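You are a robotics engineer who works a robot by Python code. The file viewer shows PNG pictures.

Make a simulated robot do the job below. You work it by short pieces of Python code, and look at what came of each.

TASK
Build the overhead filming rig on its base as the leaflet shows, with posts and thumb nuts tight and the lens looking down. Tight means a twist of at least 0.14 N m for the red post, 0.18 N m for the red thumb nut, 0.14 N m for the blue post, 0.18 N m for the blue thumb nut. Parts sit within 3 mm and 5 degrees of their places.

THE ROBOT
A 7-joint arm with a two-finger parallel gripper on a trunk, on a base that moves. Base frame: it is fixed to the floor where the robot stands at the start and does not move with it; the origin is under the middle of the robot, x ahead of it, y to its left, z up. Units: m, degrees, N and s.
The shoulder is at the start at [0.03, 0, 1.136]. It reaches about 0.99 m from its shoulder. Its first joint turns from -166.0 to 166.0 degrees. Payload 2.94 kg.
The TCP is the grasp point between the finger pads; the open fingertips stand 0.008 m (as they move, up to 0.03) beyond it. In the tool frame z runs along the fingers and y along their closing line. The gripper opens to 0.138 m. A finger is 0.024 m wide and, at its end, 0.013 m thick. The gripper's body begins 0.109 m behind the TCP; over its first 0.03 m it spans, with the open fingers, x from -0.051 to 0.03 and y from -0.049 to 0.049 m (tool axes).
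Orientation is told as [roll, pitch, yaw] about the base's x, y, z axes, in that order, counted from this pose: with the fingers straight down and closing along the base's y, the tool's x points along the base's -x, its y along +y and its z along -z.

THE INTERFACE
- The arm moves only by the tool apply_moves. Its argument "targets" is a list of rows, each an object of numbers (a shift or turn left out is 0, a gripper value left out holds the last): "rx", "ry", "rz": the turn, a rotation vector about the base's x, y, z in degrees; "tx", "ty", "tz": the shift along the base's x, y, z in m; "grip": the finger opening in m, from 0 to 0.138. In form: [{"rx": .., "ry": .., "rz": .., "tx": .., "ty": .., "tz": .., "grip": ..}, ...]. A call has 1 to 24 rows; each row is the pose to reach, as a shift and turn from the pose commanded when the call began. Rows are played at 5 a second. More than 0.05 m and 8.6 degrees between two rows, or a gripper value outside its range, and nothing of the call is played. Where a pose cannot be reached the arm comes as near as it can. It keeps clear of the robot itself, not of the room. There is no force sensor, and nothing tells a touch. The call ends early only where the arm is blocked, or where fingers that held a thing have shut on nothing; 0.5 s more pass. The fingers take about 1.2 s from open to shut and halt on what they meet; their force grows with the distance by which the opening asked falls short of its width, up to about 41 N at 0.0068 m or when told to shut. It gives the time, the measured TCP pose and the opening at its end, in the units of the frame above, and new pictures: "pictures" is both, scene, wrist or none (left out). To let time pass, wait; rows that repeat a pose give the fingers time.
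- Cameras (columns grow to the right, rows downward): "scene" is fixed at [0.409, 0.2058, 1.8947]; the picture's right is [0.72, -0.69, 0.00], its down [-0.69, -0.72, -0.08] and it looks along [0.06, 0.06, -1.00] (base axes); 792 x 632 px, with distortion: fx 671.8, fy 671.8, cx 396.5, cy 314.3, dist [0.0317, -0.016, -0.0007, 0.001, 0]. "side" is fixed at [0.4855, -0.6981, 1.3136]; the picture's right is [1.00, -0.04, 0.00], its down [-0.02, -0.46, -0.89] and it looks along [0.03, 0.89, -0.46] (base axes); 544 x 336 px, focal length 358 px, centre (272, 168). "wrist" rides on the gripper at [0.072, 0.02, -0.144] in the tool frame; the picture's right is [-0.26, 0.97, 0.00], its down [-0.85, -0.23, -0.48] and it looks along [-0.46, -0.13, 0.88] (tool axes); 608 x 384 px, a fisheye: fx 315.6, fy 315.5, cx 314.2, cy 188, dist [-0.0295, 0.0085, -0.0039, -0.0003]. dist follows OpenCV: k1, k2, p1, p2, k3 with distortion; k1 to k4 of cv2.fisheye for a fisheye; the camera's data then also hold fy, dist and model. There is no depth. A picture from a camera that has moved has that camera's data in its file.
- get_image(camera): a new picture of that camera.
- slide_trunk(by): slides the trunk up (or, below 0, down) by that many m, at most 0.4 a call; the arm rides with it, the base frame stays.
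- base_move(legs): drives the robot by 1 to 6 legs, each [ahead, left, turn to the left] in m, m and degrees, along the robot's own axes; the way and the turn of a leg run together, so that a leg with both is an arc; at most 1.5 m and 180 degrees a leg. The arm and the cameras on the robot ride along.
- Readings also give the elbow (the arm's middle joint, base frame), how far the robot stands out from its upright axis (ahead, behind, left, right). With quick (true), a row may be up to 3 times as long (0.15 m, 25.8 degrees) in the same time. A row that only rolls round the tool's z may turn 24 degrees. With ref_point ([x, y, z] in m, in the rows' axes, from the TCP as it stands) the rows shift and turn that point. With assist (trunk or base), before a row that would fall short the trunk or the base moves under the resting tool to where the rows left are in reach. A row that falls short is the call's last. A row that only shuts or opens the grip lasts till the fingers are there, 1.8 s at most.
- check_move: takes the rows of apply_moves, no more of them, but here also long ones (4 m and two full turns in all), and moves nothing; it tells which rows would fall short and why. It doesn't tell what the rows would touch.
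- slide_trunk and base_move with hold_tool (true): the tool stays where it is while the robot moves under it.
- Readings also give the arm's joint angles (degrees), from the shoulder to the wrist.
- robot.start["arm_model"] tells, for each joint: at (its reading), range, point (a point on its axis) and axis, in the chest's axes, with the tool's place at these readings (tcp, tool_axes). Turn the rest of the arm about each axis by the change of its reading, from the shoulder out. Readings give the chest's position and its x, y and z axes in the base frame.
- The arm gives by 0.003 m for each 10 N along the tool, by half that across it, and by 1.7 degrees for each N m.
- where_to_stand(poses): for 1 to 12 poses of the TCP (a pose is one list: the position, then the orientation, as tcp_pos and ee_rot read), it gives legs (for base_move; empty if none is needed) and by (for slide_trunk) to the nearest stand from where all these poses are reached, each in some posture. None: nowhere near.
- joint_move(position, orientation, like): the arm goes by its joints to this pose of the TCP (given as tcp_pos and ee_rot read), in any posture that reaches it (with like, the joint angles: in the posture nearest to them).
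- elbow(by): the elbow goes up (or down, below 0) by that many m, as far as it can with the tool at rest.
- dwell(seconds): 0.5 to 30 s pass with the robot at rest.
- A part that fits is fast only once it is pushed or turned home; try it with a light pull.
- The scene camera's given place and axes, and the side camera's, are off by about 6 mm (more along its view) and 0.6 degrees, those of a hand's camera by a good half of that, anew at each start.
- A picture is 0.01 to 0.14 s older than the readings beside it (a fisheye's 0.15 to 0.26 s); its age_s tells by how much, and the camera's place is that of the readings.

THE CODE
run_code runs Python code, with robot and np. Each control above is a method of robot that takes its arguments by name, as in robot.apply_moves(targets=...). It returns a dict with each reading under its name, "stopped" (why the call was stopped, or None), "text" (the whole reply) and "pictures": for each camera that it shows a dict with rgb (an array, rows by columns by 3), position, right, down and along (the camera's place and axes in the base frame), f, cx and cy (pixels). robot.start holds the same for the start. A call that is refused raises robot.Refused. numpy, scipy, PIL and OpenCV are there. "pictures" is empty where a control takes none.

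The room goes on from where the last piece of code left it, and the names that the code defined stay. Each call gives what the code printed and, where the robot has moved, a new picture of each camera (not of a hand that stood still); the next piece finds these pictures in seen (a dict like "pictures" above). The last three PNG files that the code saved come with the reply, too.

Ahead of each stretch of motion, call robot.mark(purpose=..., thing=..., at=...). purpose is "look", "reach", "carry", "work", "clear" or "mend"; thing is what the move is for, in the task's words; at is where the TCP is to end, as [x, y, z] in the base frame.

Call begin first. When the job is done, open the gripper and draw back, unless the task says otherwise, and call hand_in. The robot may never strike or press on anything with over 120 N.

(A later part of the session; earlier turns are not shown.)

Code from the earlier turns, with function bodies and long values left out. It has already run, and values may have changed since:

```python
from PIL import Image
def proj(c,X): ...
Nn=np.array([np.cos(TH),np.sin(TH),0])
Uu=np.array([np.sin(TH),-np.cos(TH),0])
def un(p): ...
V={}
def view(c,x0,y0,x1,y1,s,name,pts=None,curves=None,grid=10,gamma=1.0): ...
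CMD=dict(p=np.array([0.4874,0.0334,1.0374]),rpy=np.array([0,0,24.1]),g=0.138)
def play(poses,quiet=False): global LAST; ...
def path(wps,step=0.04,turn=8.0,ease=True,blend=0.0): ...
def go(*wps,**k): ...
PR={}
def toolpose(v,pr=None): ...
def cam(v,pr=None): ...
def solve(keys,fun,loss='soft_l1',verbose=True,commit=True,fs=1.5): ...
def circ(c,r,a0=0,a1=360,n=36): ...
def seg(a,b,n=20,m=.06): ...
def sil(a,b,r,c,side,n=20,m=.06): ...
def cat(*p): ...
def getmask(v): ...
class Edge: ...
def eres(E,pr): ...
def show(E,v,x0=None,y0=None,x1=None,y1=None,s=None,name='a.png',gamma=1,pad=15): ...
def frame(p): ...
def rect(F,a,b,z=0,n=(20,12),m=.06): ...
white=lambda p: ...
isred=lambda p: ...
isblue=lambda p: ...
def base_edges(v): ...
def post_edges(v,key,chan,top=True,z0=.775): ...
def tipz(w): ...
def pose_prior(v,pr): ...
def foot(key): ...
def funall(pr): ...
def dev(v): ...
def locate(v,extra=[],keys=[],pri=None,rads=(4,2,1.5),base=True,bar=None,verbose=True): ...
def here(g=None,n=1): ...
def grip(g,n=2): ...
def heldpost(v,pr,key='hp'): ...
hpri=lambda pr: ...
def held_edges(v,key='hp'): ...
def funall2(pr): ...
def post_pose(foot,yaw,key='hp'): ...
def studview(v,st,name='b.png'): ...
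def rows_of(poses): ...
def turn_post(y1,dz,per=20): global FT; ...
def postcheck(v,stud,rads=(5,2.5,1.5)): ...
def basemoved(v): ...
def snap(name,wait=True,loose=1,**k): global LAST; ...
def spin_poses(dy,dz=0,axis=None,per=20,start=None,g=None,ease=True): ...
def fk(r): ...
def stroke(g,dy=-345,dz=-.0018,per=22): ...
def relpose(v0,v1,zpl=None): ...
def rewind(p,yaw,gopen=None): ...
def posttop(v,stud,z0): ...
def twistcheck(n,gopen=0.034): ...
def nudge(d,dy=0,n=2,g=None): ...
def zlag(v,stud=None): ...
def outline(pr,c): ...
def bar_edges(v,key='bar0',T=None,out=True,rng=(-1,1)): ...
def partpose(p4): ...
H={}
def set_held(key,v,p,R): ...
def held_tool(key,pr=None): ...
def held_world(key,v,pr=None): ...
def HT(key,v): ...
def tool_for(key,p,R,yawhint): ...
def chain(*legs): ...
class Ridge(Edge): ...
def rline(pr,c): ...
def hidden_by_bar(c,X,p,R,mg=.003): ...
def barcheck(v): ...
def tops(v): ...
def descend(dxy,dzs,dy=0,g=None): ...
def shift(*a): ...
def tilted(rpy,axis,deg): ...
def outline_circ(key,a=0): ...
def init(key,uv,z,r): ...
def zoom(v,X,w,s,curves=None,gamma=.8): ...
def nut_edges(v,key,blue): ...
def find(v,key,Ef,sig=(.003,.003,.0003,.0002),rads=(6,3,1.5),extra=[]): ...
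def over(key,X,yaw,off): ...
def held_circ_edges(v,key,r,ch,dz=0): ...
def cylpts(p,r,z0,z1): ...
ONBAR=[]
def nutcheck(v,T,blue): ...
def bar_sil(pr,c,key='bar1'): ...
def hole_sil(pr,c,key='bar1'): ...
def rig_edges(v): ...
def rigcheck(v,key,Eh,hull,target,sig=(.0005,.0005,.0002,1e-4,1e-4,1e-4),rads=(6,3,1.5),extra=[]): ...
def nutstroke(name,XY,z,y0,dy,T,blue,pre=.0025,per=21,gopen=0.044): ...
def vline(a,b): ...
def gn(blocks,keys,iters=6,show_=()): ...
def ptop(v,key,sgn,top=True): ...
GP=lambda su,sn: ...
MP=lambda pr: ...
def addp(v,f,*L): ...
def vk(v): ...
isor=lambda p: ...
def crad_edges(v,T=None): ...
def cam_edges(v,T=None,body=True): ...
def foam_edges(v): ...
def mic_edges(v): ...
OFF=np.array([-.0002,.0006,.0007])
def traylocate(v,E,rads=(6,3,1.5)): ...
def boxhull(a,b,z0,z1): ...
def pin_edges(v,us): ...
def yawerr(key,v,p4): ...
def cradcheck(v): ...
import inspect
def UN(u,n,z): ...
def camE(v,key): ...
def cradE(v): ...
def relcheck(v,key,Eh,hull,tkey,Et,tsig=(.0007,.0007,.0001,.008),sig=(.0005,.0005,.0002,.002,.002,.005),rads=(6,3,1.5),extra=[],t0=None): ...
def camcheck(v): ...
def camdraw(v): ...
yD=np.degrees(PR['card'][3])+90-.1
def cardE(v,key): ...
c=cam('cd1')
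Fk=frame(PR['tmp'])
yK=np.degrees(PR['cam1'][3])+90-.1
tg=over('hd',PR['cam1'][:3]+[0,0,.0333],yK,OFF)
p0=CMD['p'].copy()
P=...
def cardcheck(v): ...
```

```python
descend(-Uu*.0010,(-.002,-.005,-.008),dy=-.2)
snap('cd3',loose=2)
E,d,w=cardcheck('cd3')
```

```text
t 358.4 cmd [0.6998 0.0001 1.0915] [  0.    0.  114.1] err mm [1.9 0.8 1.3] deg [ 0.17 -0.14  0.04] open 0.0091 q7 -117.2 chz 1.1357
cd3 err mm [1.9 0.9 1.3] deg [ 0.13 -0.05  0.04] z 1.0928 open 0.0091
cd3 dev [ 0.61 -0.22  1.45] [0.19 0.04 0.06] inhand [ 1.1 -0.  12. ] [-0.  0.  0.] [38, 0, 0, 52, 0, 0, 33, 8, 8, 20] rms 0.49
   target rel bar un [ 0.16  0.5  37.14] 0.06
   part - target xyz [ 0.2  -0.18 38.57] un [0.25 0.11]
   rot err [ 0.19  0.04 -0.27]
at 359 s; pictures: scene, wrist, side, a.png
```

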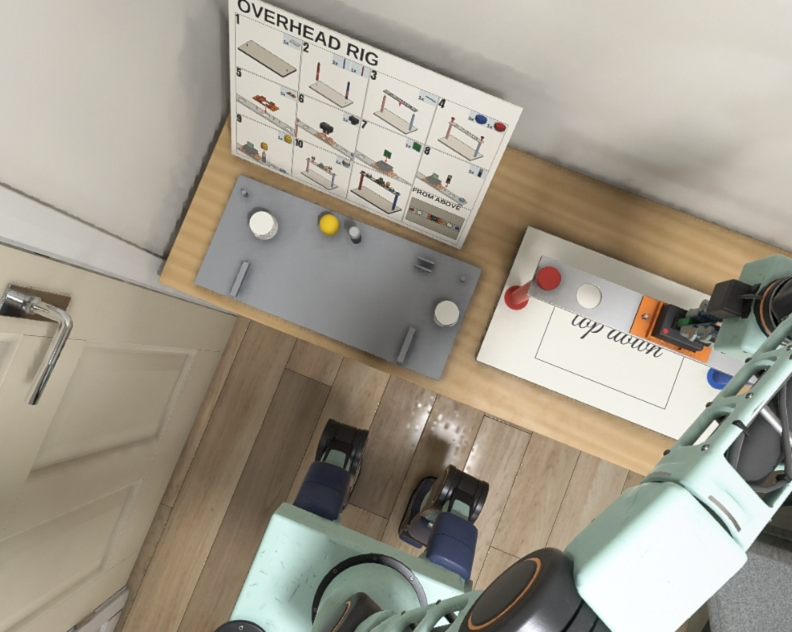

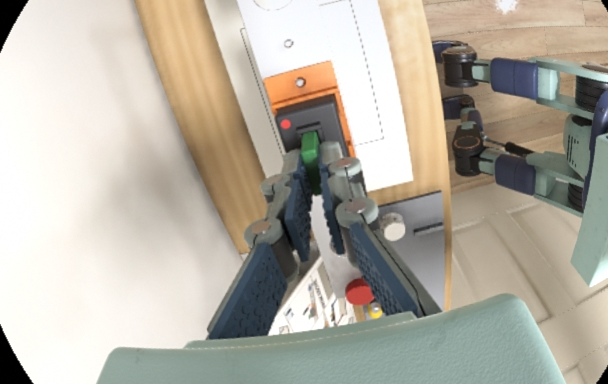

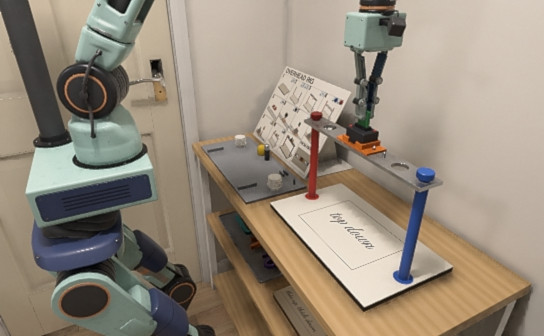

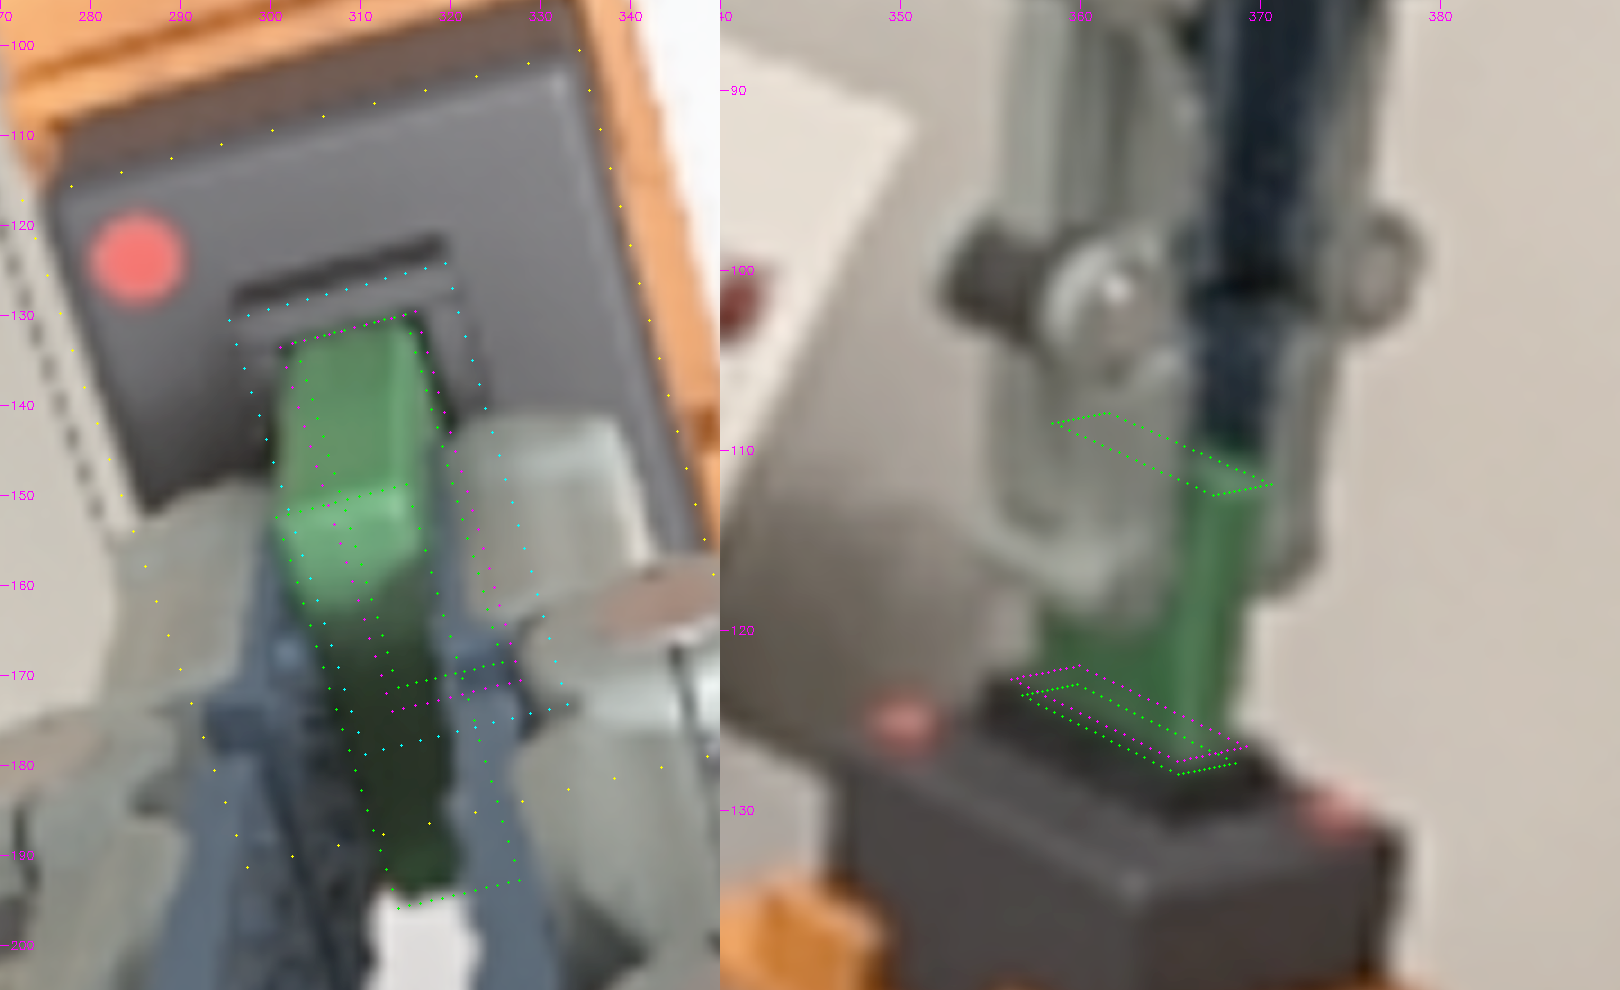

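```python
r=descend(-Uu*.0002-Nn*.0002,(-.004,-.008))
print(r['tcp_pos'])
if r['tcp_pos'][2]<1.0905:
    robot.mark(purpose="work",thing="battery",at=list(tg))
    descend([0,0],(-.003,-.006))
    snap('cd4',loose=8)
    E,d,w=cardcheck('cd4')
    zs=toolpose('cd4')[0][2]; dz=zs+.0005-CMD['p'][2]
    if abs(d[2]-.0333)<.0013:
        descend([0,0],(dz*.5,dz*.85,dz))
        snap('cd5',loose=3)
        E,d,w=cardcheck('cd5')
        print('card',shift(V['cd4']['D']['rgb'],V['cd5']['D']['rgb'],352,100,375,122),'cam',shift(V['cd4']['D']['rgb'],V['cd5']['D']['rgb'],361,128,381,140))
```

```text
t 359.5 cmd [0.6996 0.0002 1.0835] [  0.    0.  114.1] err mm [0.6 0.5 4. ] deg [ 0.08 -0.18  0.04] open 0.0091 q7 -117.2 chz 1.1357
[0.7002, 0.0007, 1.0875]
t 360.1 cmd [0.6996 0.0002 1.0775] [  0.    0.  114.1] err mm [0.6 0.6 9.8] deg [ 0.12 -0.27 -0.06] open 0.0091 q7 -117.2 chz 1.1369
cd4 err mm [0.6 0.6 9.8] deg [ 0.21 -0.23 -0.06] z 1.0873 open 0.0091
cd4 dev [-0.38 -1.43  9.69] [ 0.33 -0.34 -0.06] inhand [ 1.1 -0.  12. ] [-0.  0.  0.] [38, 0, 0, 29, 0, 0, 34, 10, 7, 20] rms 0.77
   target rel bar un [ 0.67 -0.22 37.12] -0.01
   part - target xyz [-0.54 -0.5  32.82] un [ 0.24 -0.7 ]
   rot err [ 0.33 -0.34 -0.32]
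t 361.2 cmd [0.6996 0.0002 1.0877] [  0.    0.  114.1] err mm [ 0.6  0.5 -0.2] deg [ 0.09  0.04 -0.06] open 0.0091 q7 -117.2 chz 1.1352
cd5 err mm [0.5 0.6 0.3] deg [ 0.14  0.17 -0.06] z 1.088 open 0.0091
cd5 dev [ 0.16 -1.19  0.68] [0.23 0.16 0.04] inhand [ 1.1  0.  12. ] [-0.  0.  0.] [38, 0, 0, 28, 0, 0, 32, 10, 8, 20] rms 0.59
   target rel bar un [ 0.29  0.17 37.13] 0.03
   part - target xyz [-0.3  -0.8  33.99] un [ 0.6 -0.6]
   rot err [ 0.23  0.16 -0.26]
card (array([-0.05, -0.36]), 0.988) cam (array([-0.22, -0.17]), 0.998)
at 362 s; pictures: scene, wrist, side, a.png
```

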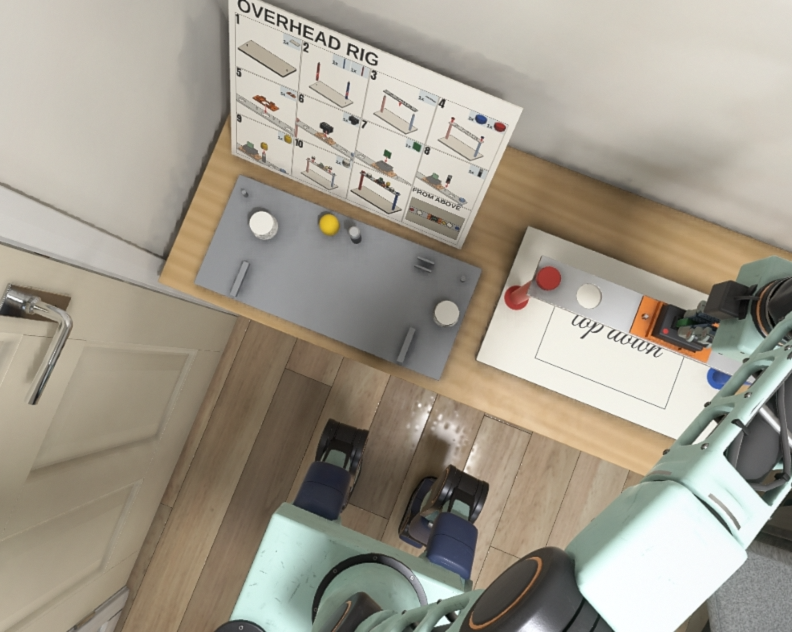

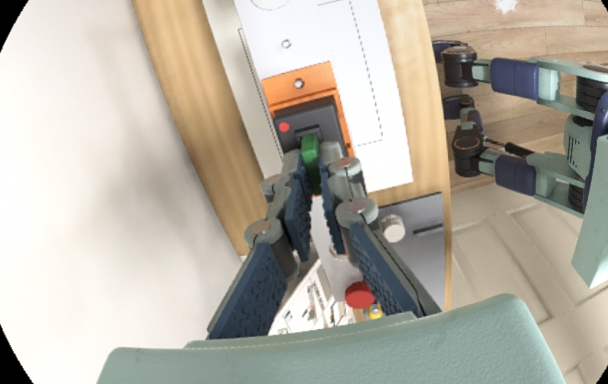

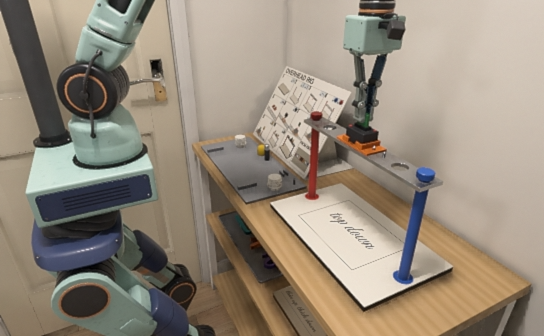

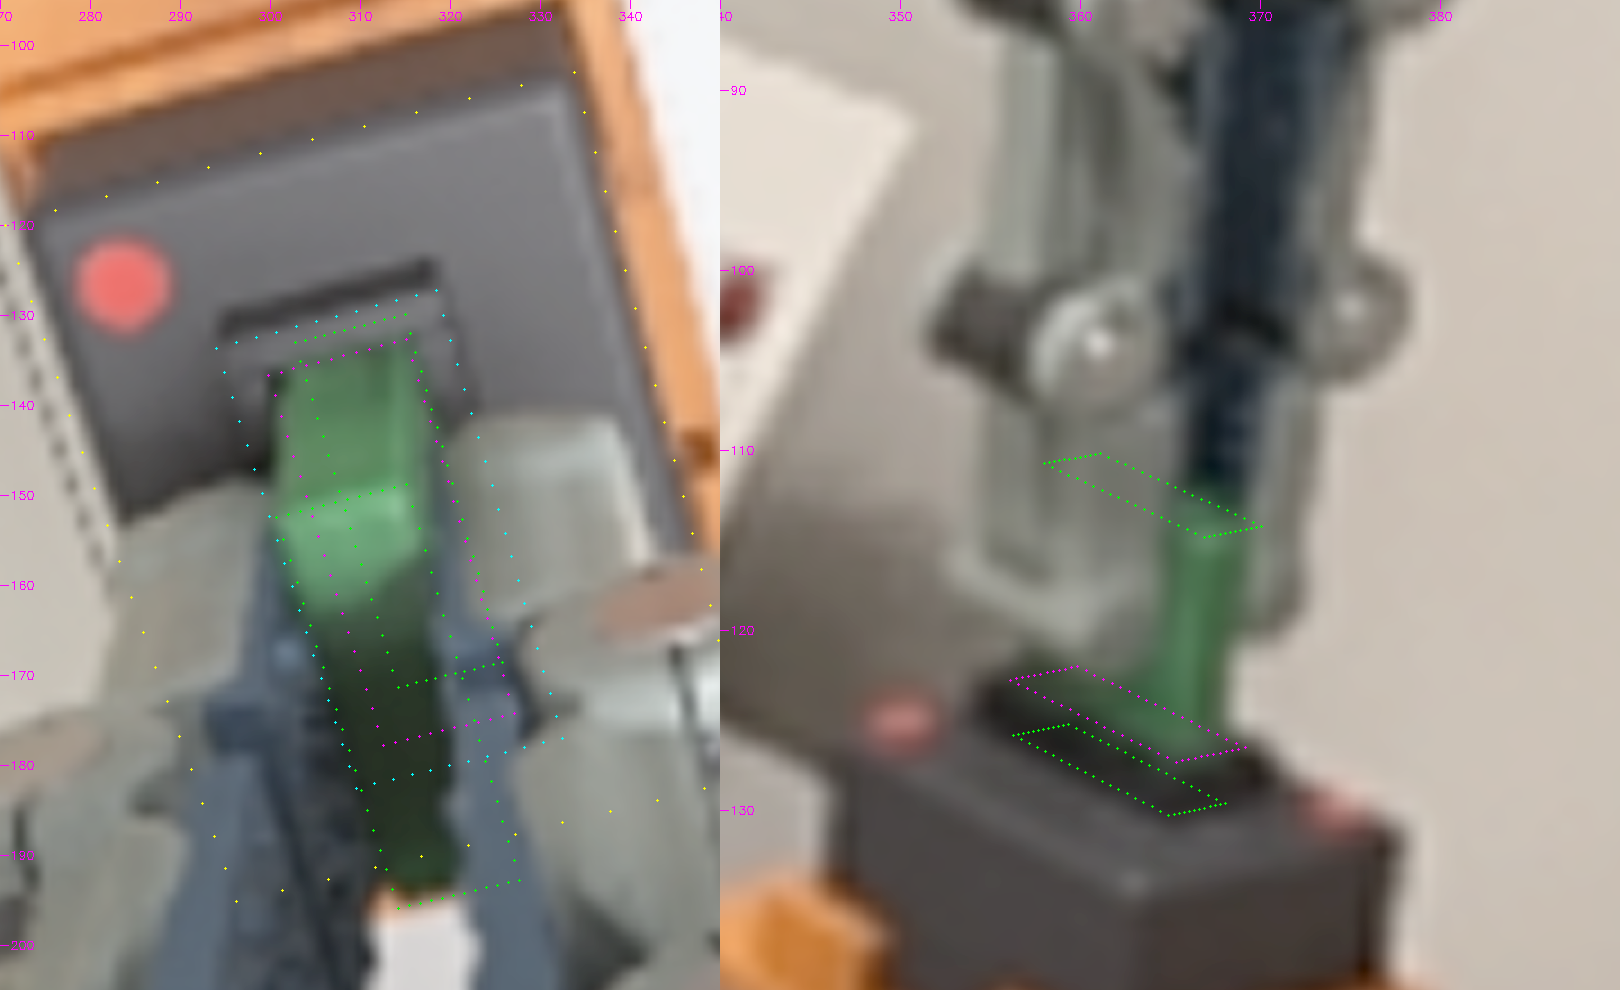

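```python
descend(-Uu*.0004+Nn*.0004,(-.0025,))
robot.mark(purpose="clear",thing="battery",at=[CMD['p'][0],CMD['p'][1],1.10])
play(here(.036,1)+[(CMD['p']+[0,0,.014],CMD['rpy'],None)])
MP=PR['mic'][:3]; yM=114.3
hov=np.r_[(MP-OFF)[:2],.868]
robot.mark(purpose="reach",thing="microphone",at=[hov[0],hov[1],.827])
play(path([(np.r_[CMD['p'][:2],1.122],114.1,None),(UN(.21,.632,1.115),114.2,None),(UN(-.04,.618,1.075),yM,None),(np.r_[hov[:2],.95],yM,None),(hov,yM,None)],blend=.04))
snap('mi0')
E=traylocate('mi0',mic_edges('mi0'))
d=MP-toolpose('mi0')[0]; print(un(d))
show(E,'mi0',260,90,380,220,7,gamma=.7)
view(cam('D:mi0'),325,100,405,170,10,'b.png',gamma=.7)
ims=[zoom(v,MP-[0,0,.03],42,10,[circ([*MP[:2],z],.0087,n=24)[0] for z in (.7695,.8086,.8266)],gamma=.6) for v in ('ca1','cd0')]
Image.fromarray(np.hstack(ims)).save('c.png'); print(PR['mic'],PR['micd'])
```

```text
t 362.1 cmd [0.6998 0.0008 1.0852] [  0.    0.  114.1] err mm [0.5 0.1 2.4] deg [ 0.09  0.04 -0.06] open 0.0091 q7 -117.2 chz 1.1355
t 363.5 cmd [0.6998 0.0008 1.0992] [  0.    0.  114.1] err mm [-0.3 -0.4 -0.7] deg [ 0.09  0.04 -0.06] open 0.0357 q7 -117.1 chz 1.1355
t 367.5 cmd [0.5065 0.414  0.868 ] [  0.    0.  114.3] err mm [-0.4  0.7  1.9] deg [-0.01 -0.22  0.2 ] open 0.0357 q7 -60.3 chz 1.1368
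mi0 err mm [-0.3  0.8  2.1] deg [-0.01 -0.22  0.2 ] z 0.8701 open 0.0357
v_mi0 [-0.5 -0.3 -0.9 -0.1  2.4 -1.4] +- [0.2 0.2 0.5 1.6 1.7 1.7]
rms 0.7557188998090703
dev [-0.75  0.55  1.24] [-0.01 -0.09  0.12] n [15, 10]
[ 0.0002  0.0005 -0.0427]
[0.5063 0.4146 0.8266 0.009 ] [0.0087 0.018 ]
at 368 s; pictures: scene, wrist, side, a.png, b.png, c.png
```

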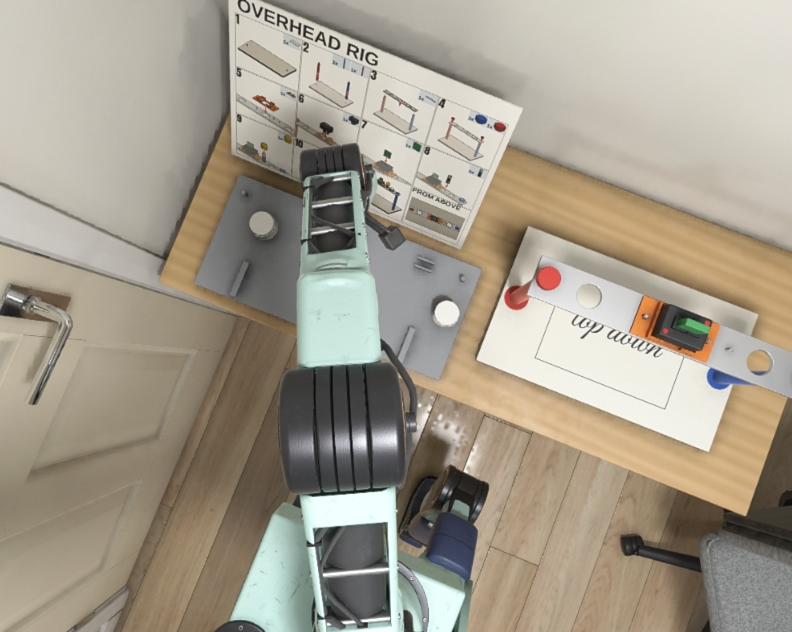

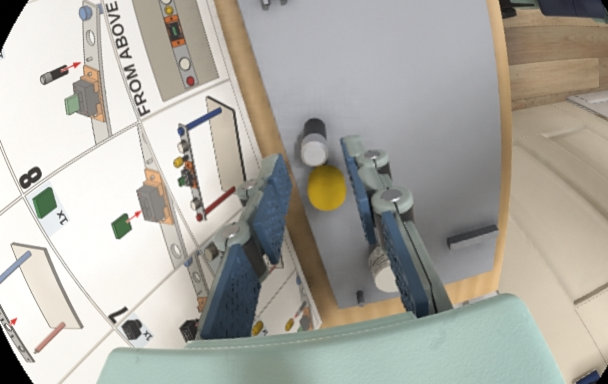

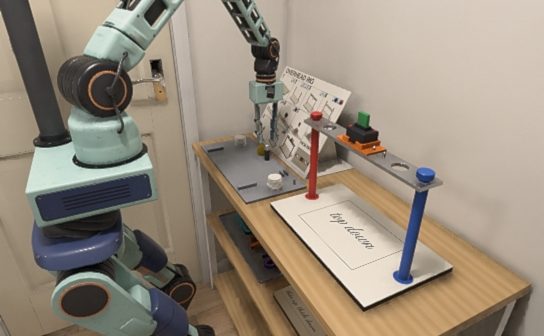

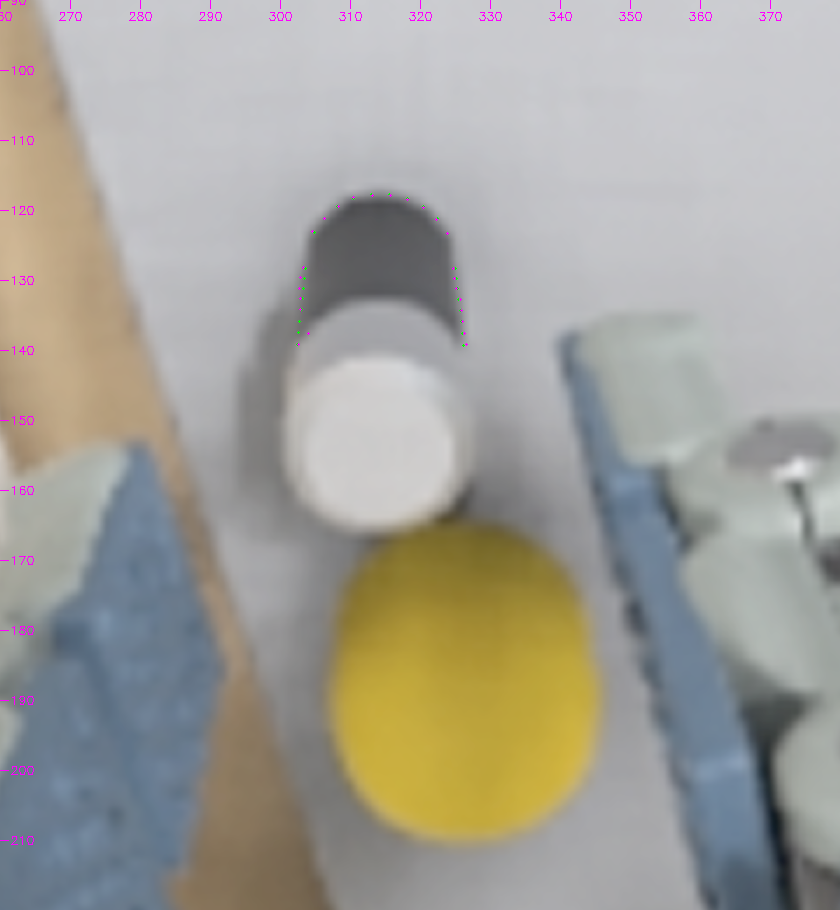

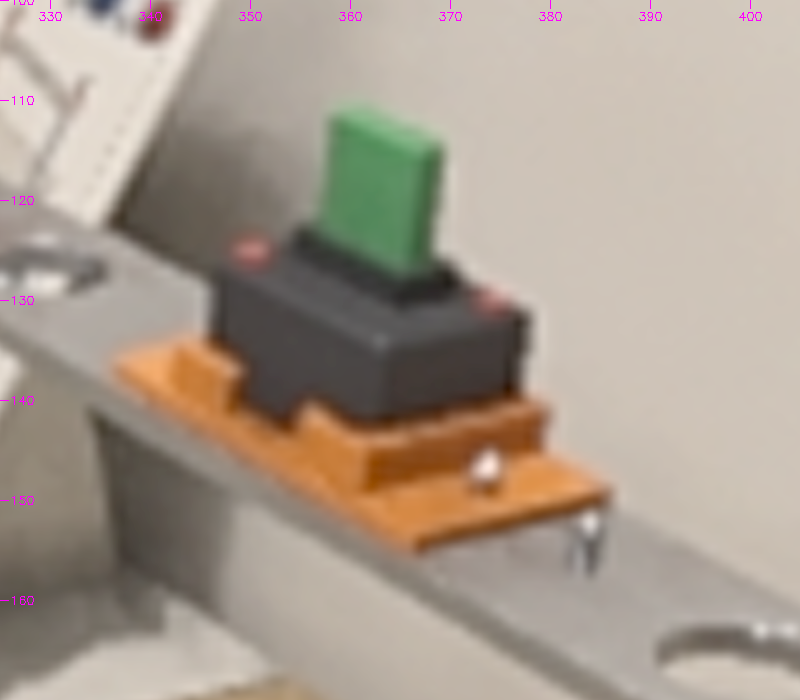

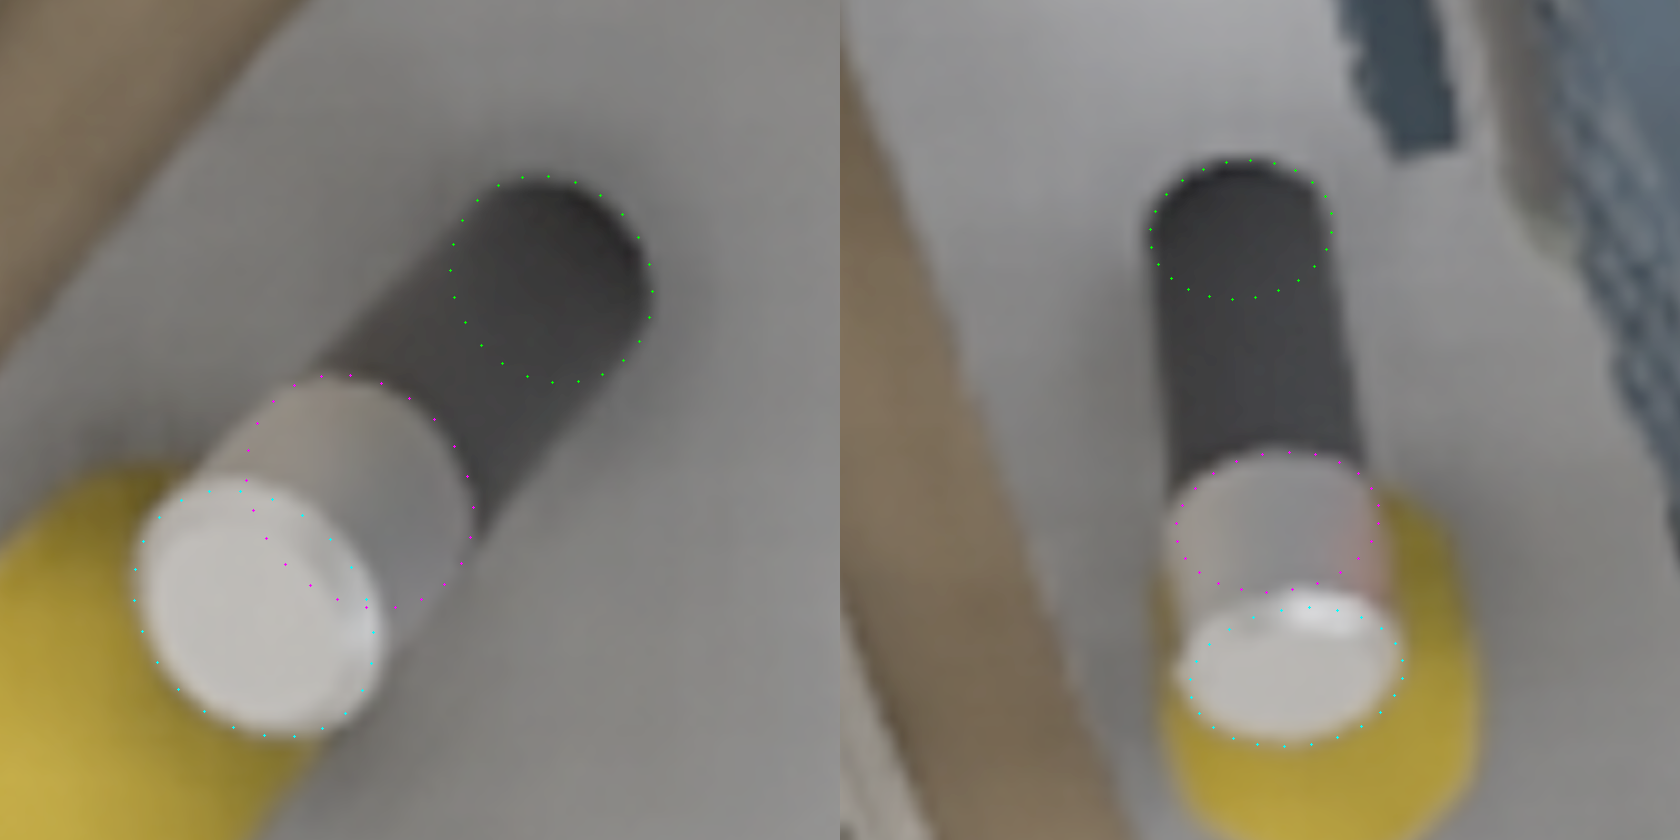

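```python
ONBAR.append(boxhull(.0185,.008,0,0.034)(*partpose(PR['cam1'])))
go((np.r_[(CMD['p']+d*.6)[:2],.827],yM,None),step=.018)
grip(0.0,3)
snap('mi1',loose=2)
PR['v_mi1']=np.zeros(6); solve(['v_mi1'],lambda pr:pose_prior('mi1',pr),verbose=False)
c=cam('mi1')
view(c,270,110,370,215,9,'a.png',gamma=.6,curves=[proj(c,circ([*MP[:2],z],.0087,n=40)[0]) for z in (.7695,.8086,.8256)]);
print(un(MP-toolpose('mi1')[0]))
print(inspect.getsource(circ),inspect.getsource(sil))
```

```text
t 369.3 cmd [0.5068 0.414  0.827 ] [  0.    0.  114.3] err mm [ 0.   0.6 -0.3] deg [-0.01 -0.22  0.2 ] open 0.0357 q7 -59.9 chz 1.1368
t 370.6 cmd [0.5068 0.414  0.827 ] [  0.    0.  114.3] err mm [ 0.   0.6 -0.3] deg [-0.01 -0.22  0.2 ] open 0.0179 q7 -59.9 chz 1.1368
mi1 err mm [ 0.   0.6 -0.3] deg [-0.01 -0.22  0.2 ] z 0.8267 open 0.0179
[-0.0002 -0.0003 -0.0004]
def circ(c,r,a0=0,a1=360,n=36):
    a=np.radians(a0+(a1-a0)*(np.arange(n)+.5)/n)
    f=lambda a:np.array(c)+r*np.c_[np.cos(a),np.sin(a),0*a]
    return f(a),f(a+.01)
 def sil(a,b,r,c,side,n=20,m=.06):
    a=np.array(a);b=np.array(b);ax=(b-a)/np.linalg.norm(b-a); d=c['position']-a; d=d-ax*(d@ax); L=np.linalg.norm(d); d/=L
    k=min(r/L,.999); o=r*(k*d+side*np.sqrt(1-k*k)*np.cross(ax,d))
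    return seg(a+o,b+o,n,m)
at 371 s; pictures: scene, wrist, side, a.png
```

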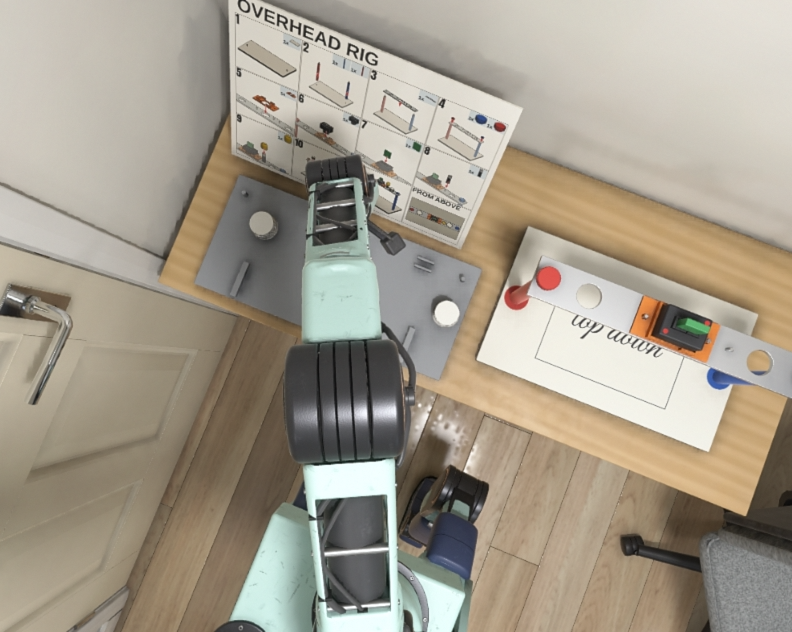

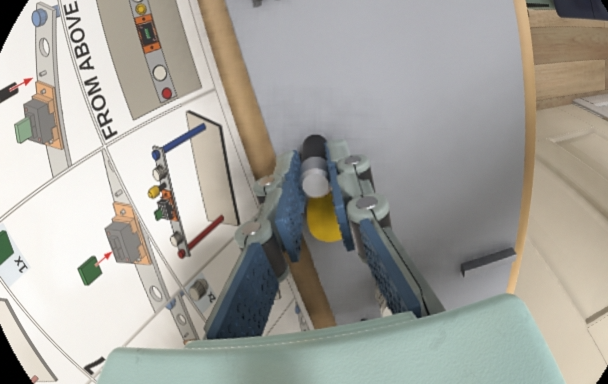

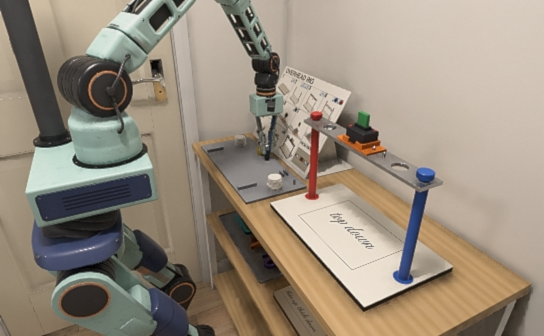

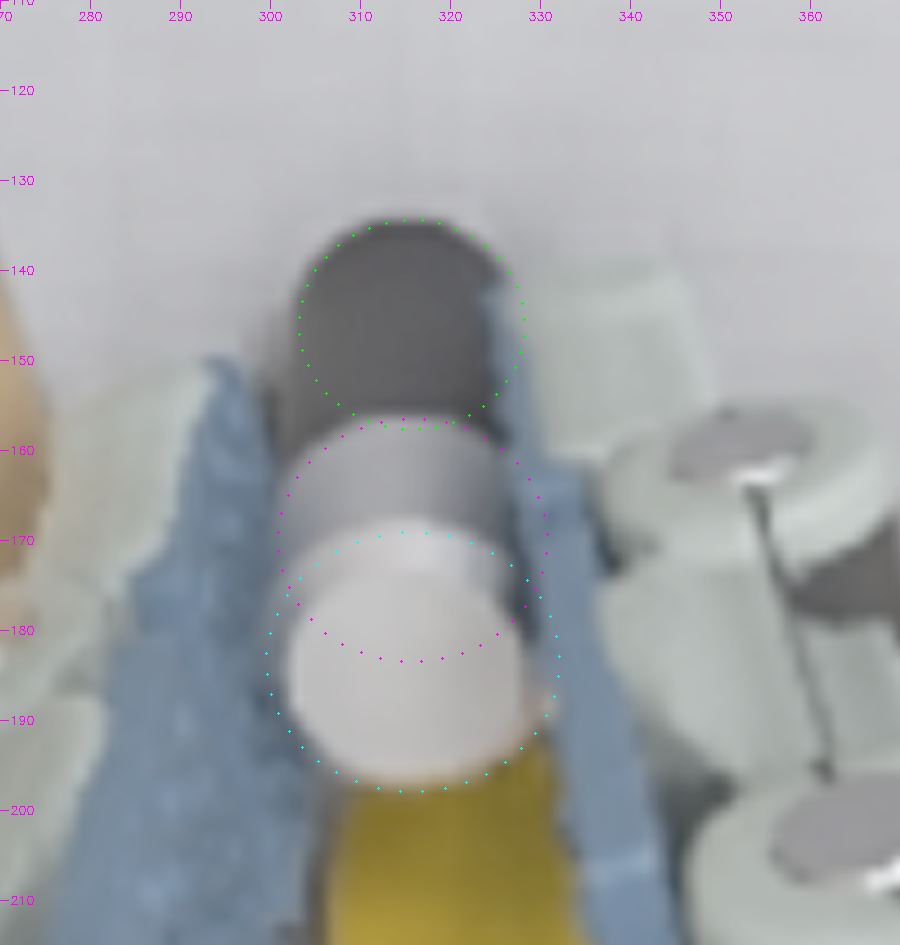

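```python
set_held('hm','mi1',np.r_[MP[:2],.7695]+Nn*.00025+Uu*.0001,partpose([0,0,0,np.radians(yM-90)])[1])
F1=frame(PR['bar1']); MT=F1(.072,0,0)
tg=over('hm',MT,yM,np.array([0,.0002,.0007])); print(tg)
robot.mark(purpose="carry",thing="microphone",at=list(tg))
p0=CMD['p'].copy()
P=chain(([(p0+[0,0,.026],CMD['rpy'],None)],dict(step=.013,ease=False)),
        ([(np.r_[p0[:2],.92],yM,None),(UN(-.02,.62,1.115),yM,None),(UN(.22,.63,1.156),yM,None),(np.r_[tg[:2],1.156],yM,None),(np.r_[tg[:2],1.086],yM,None)],dict(blend=.035)),
        ([(np.r_[tg[:2],tg[2]+.016],yM,None)],dict(step=.009,ease=False)))
for p in P[8:]: print(un(p[0]).round(3))
ck=robot.check_move(targets=rows_of(P))['text']; print(len(P),ck)
if 'every row is in reach' in ck:
    play(P)
    snap('mi2')
    def micE(v):
        def mk(dz,r):
            def f(pr,c):
                p,R=held_world('hm',v,pr); p=p+R@[0,0,dz]; d=p-c['position']; an=np.degrees(np.arctan2(d[1],d[0])); return circ(p,r,an+125,an+235,14)
            return f
        return [Edge(v,mk(0,.0087),nomask=True,thr=10)]
    def miccheck(v):
        E,d=rigcheck(v,'hm',micE(v),lambda p,R:cylpts(p,.0095,0,.058),MT,extra=cradE(v))
        c=cam(v); p=held_world('hm',v)[0]
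        cur=[circ(p,.0087,n=30)[0],circ(MT,.003,n=16)[0],circ(MT+[0,0,.011],.002,n=12)[0],circ(F1(.042,0,.011),.002,n=12)[0],circ(F1(.116,0,0),.0164,n=40)[0]]
        a=view(c,255,40,365,205,6,None,gamma=1,curves=[proj(c,q) for q in cur])
        c=cam('D:'+v); b=view(c,360,110,410,165,18,None,gamma=.7,curves=[proj(c,q) for q in cur[:4]])
        Image.fromarray(np.hstack([a,b])).save('a.png'); return E,d
    E,d=miccheck('mi2'); show(E,'mi2',130,0,480,330,3,name='b.png')
```

```text
held hm [-0.2  0.3 57.5]
[ 0.7301 -0.0668  1.062 ]
[-0.05   0.623  1.075]
[-0.024  0.621  1.104]
[0.011 0.621 1.12 ]
[0.05  0.623 1.127]
[0.089 0.625 1.134]
[0.128 0.626 1.14 ]
[0.167 0.628 1.147]
[0.206 0.629 1.153]
[0.245 0.631 1.156]
[0.284 0.633 1.156]
[0.324 0.635 1.156]
[0.359 0.636 1.142]
[0.364 0.637 1.104]
[0.364 0.637 1.086]
[0.364 0.637 1.078]
23 every row is in reach
t 376.2 cmd [ 0.7301 -0.0668  1.078 ] [  0.    0.  114.3] err mm [-0.7  3.  -0. ] deg [-0.01 -0.22  0.2 ] open 0.0179 q7 -125.1 chz 1.1354
mi2 err mm [-0.7  2.9  0.2] deg [-0.01 -0.22  0.2 ] z 1.0782 open 0.0179
mi2 dev [-1.01  0.39  0.13] [ 0.1  -0.16  0.26] inhand [ 0.1  0.  57.5] [0. 0. 0.] [38, 0, 0, 28, 0, 0, 40, 10, 0, 0, 14] rms 0.80
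   part - target xyz [-0.54  0.15 15.42] un [-0.35 -0.43]
at 377 s; pictures: scene, wrist, side, a.png, b.png
```

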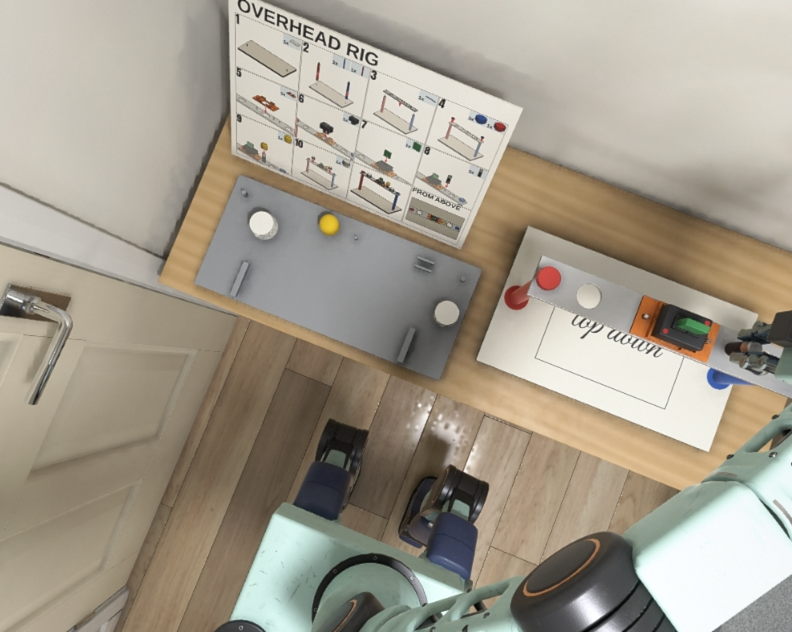

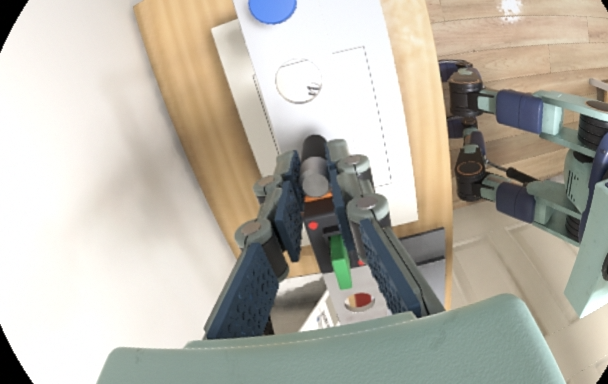

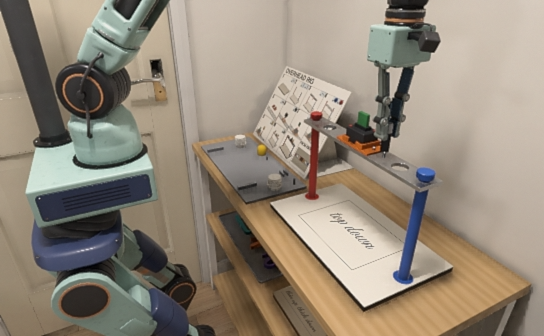

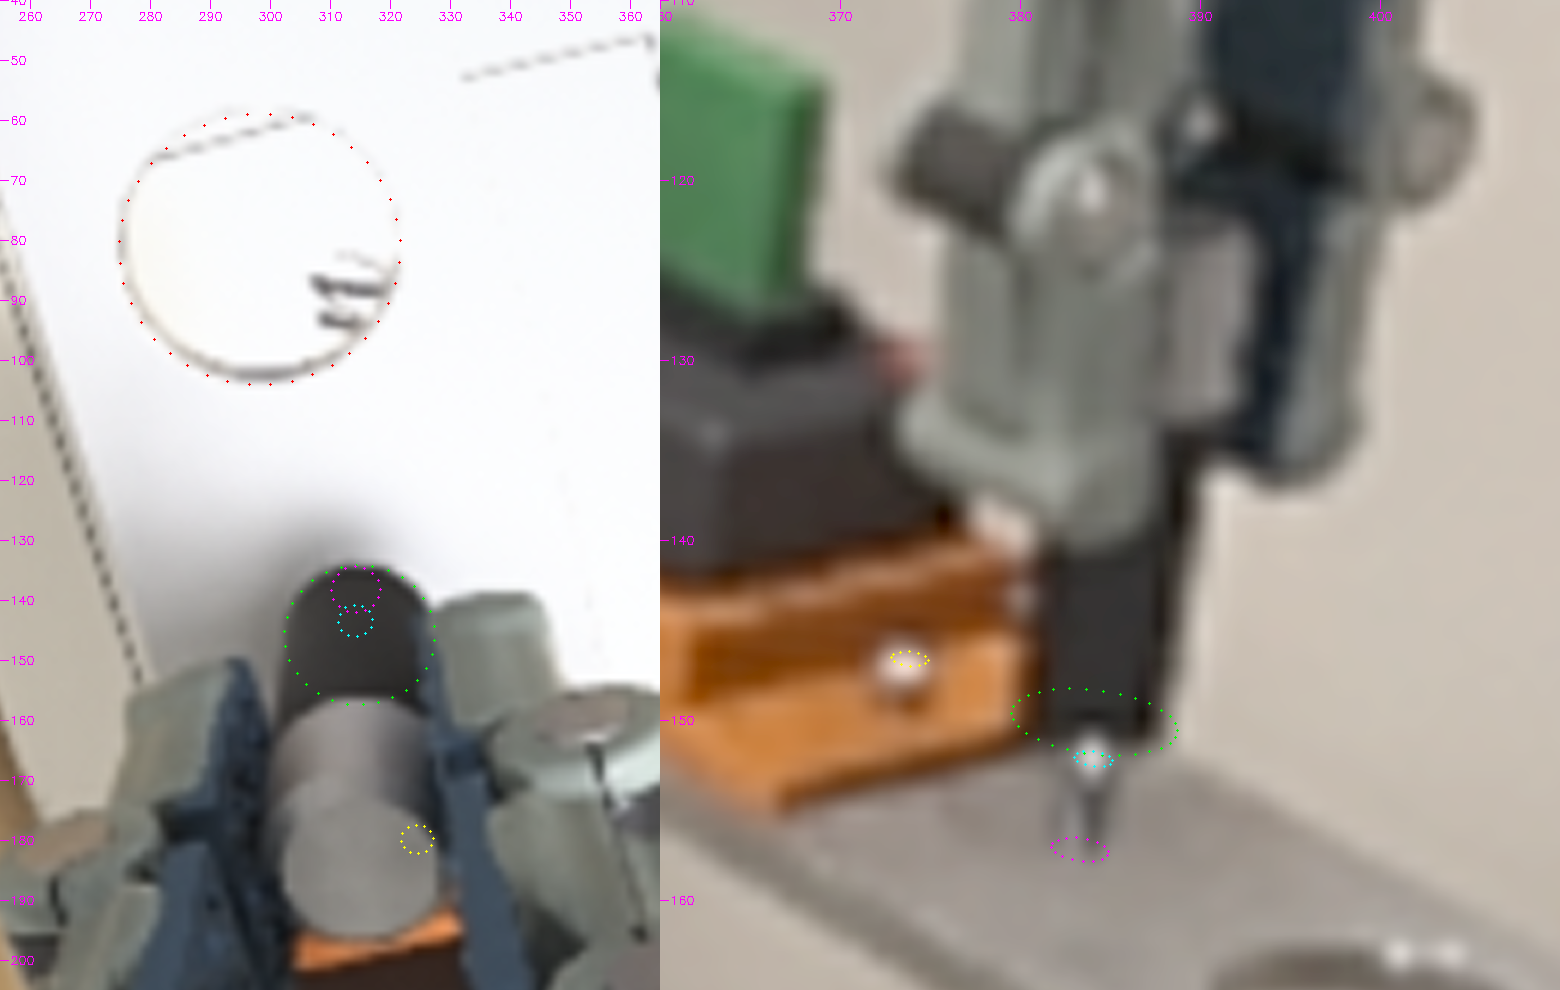

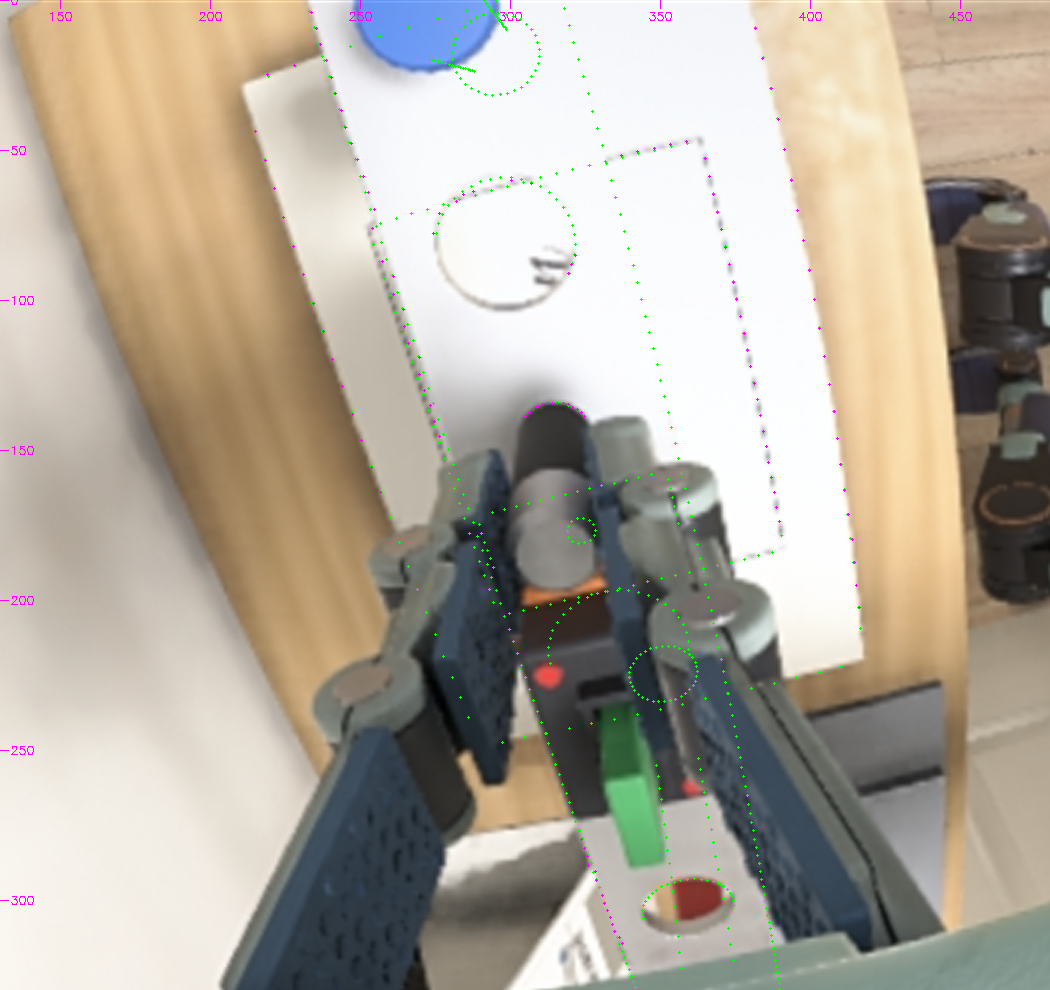

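```python
descend(-d*.7,(-.002,-.005,-.008))
snap('mi3',loose=2)
E,d=miccheck('mi3')
```

```text
t 377.5 cmd [ 0.7305 -0.0669  1.07  ] [  0.    0.  114.3] err mm [-0.9  1.4 -0.7] deg [-0.01 -0.22  0.2 ] open 0.0179 q7 -125.2 chz 1.1353
mi3 err mm [-0.9  1.5 -0.7] deg [-0.01 -0.22  0.2 ] z 1.0693 open 0.0179
mi3 dev [-0.45  0.   -0.21] [ 0.05 -0.17  0.26] inhand [ 0.1 -0.  57.5] [0. 0. 0.] [38, 0, 0, 26, 0, 0, 37, 15, 0, 0, 14] rms 0.66
   part - target xyz [ 0.44 -0.4   7.08] un [0.54 0.23]
at 378 s; pictures: scene, wrist, side, a.png
```

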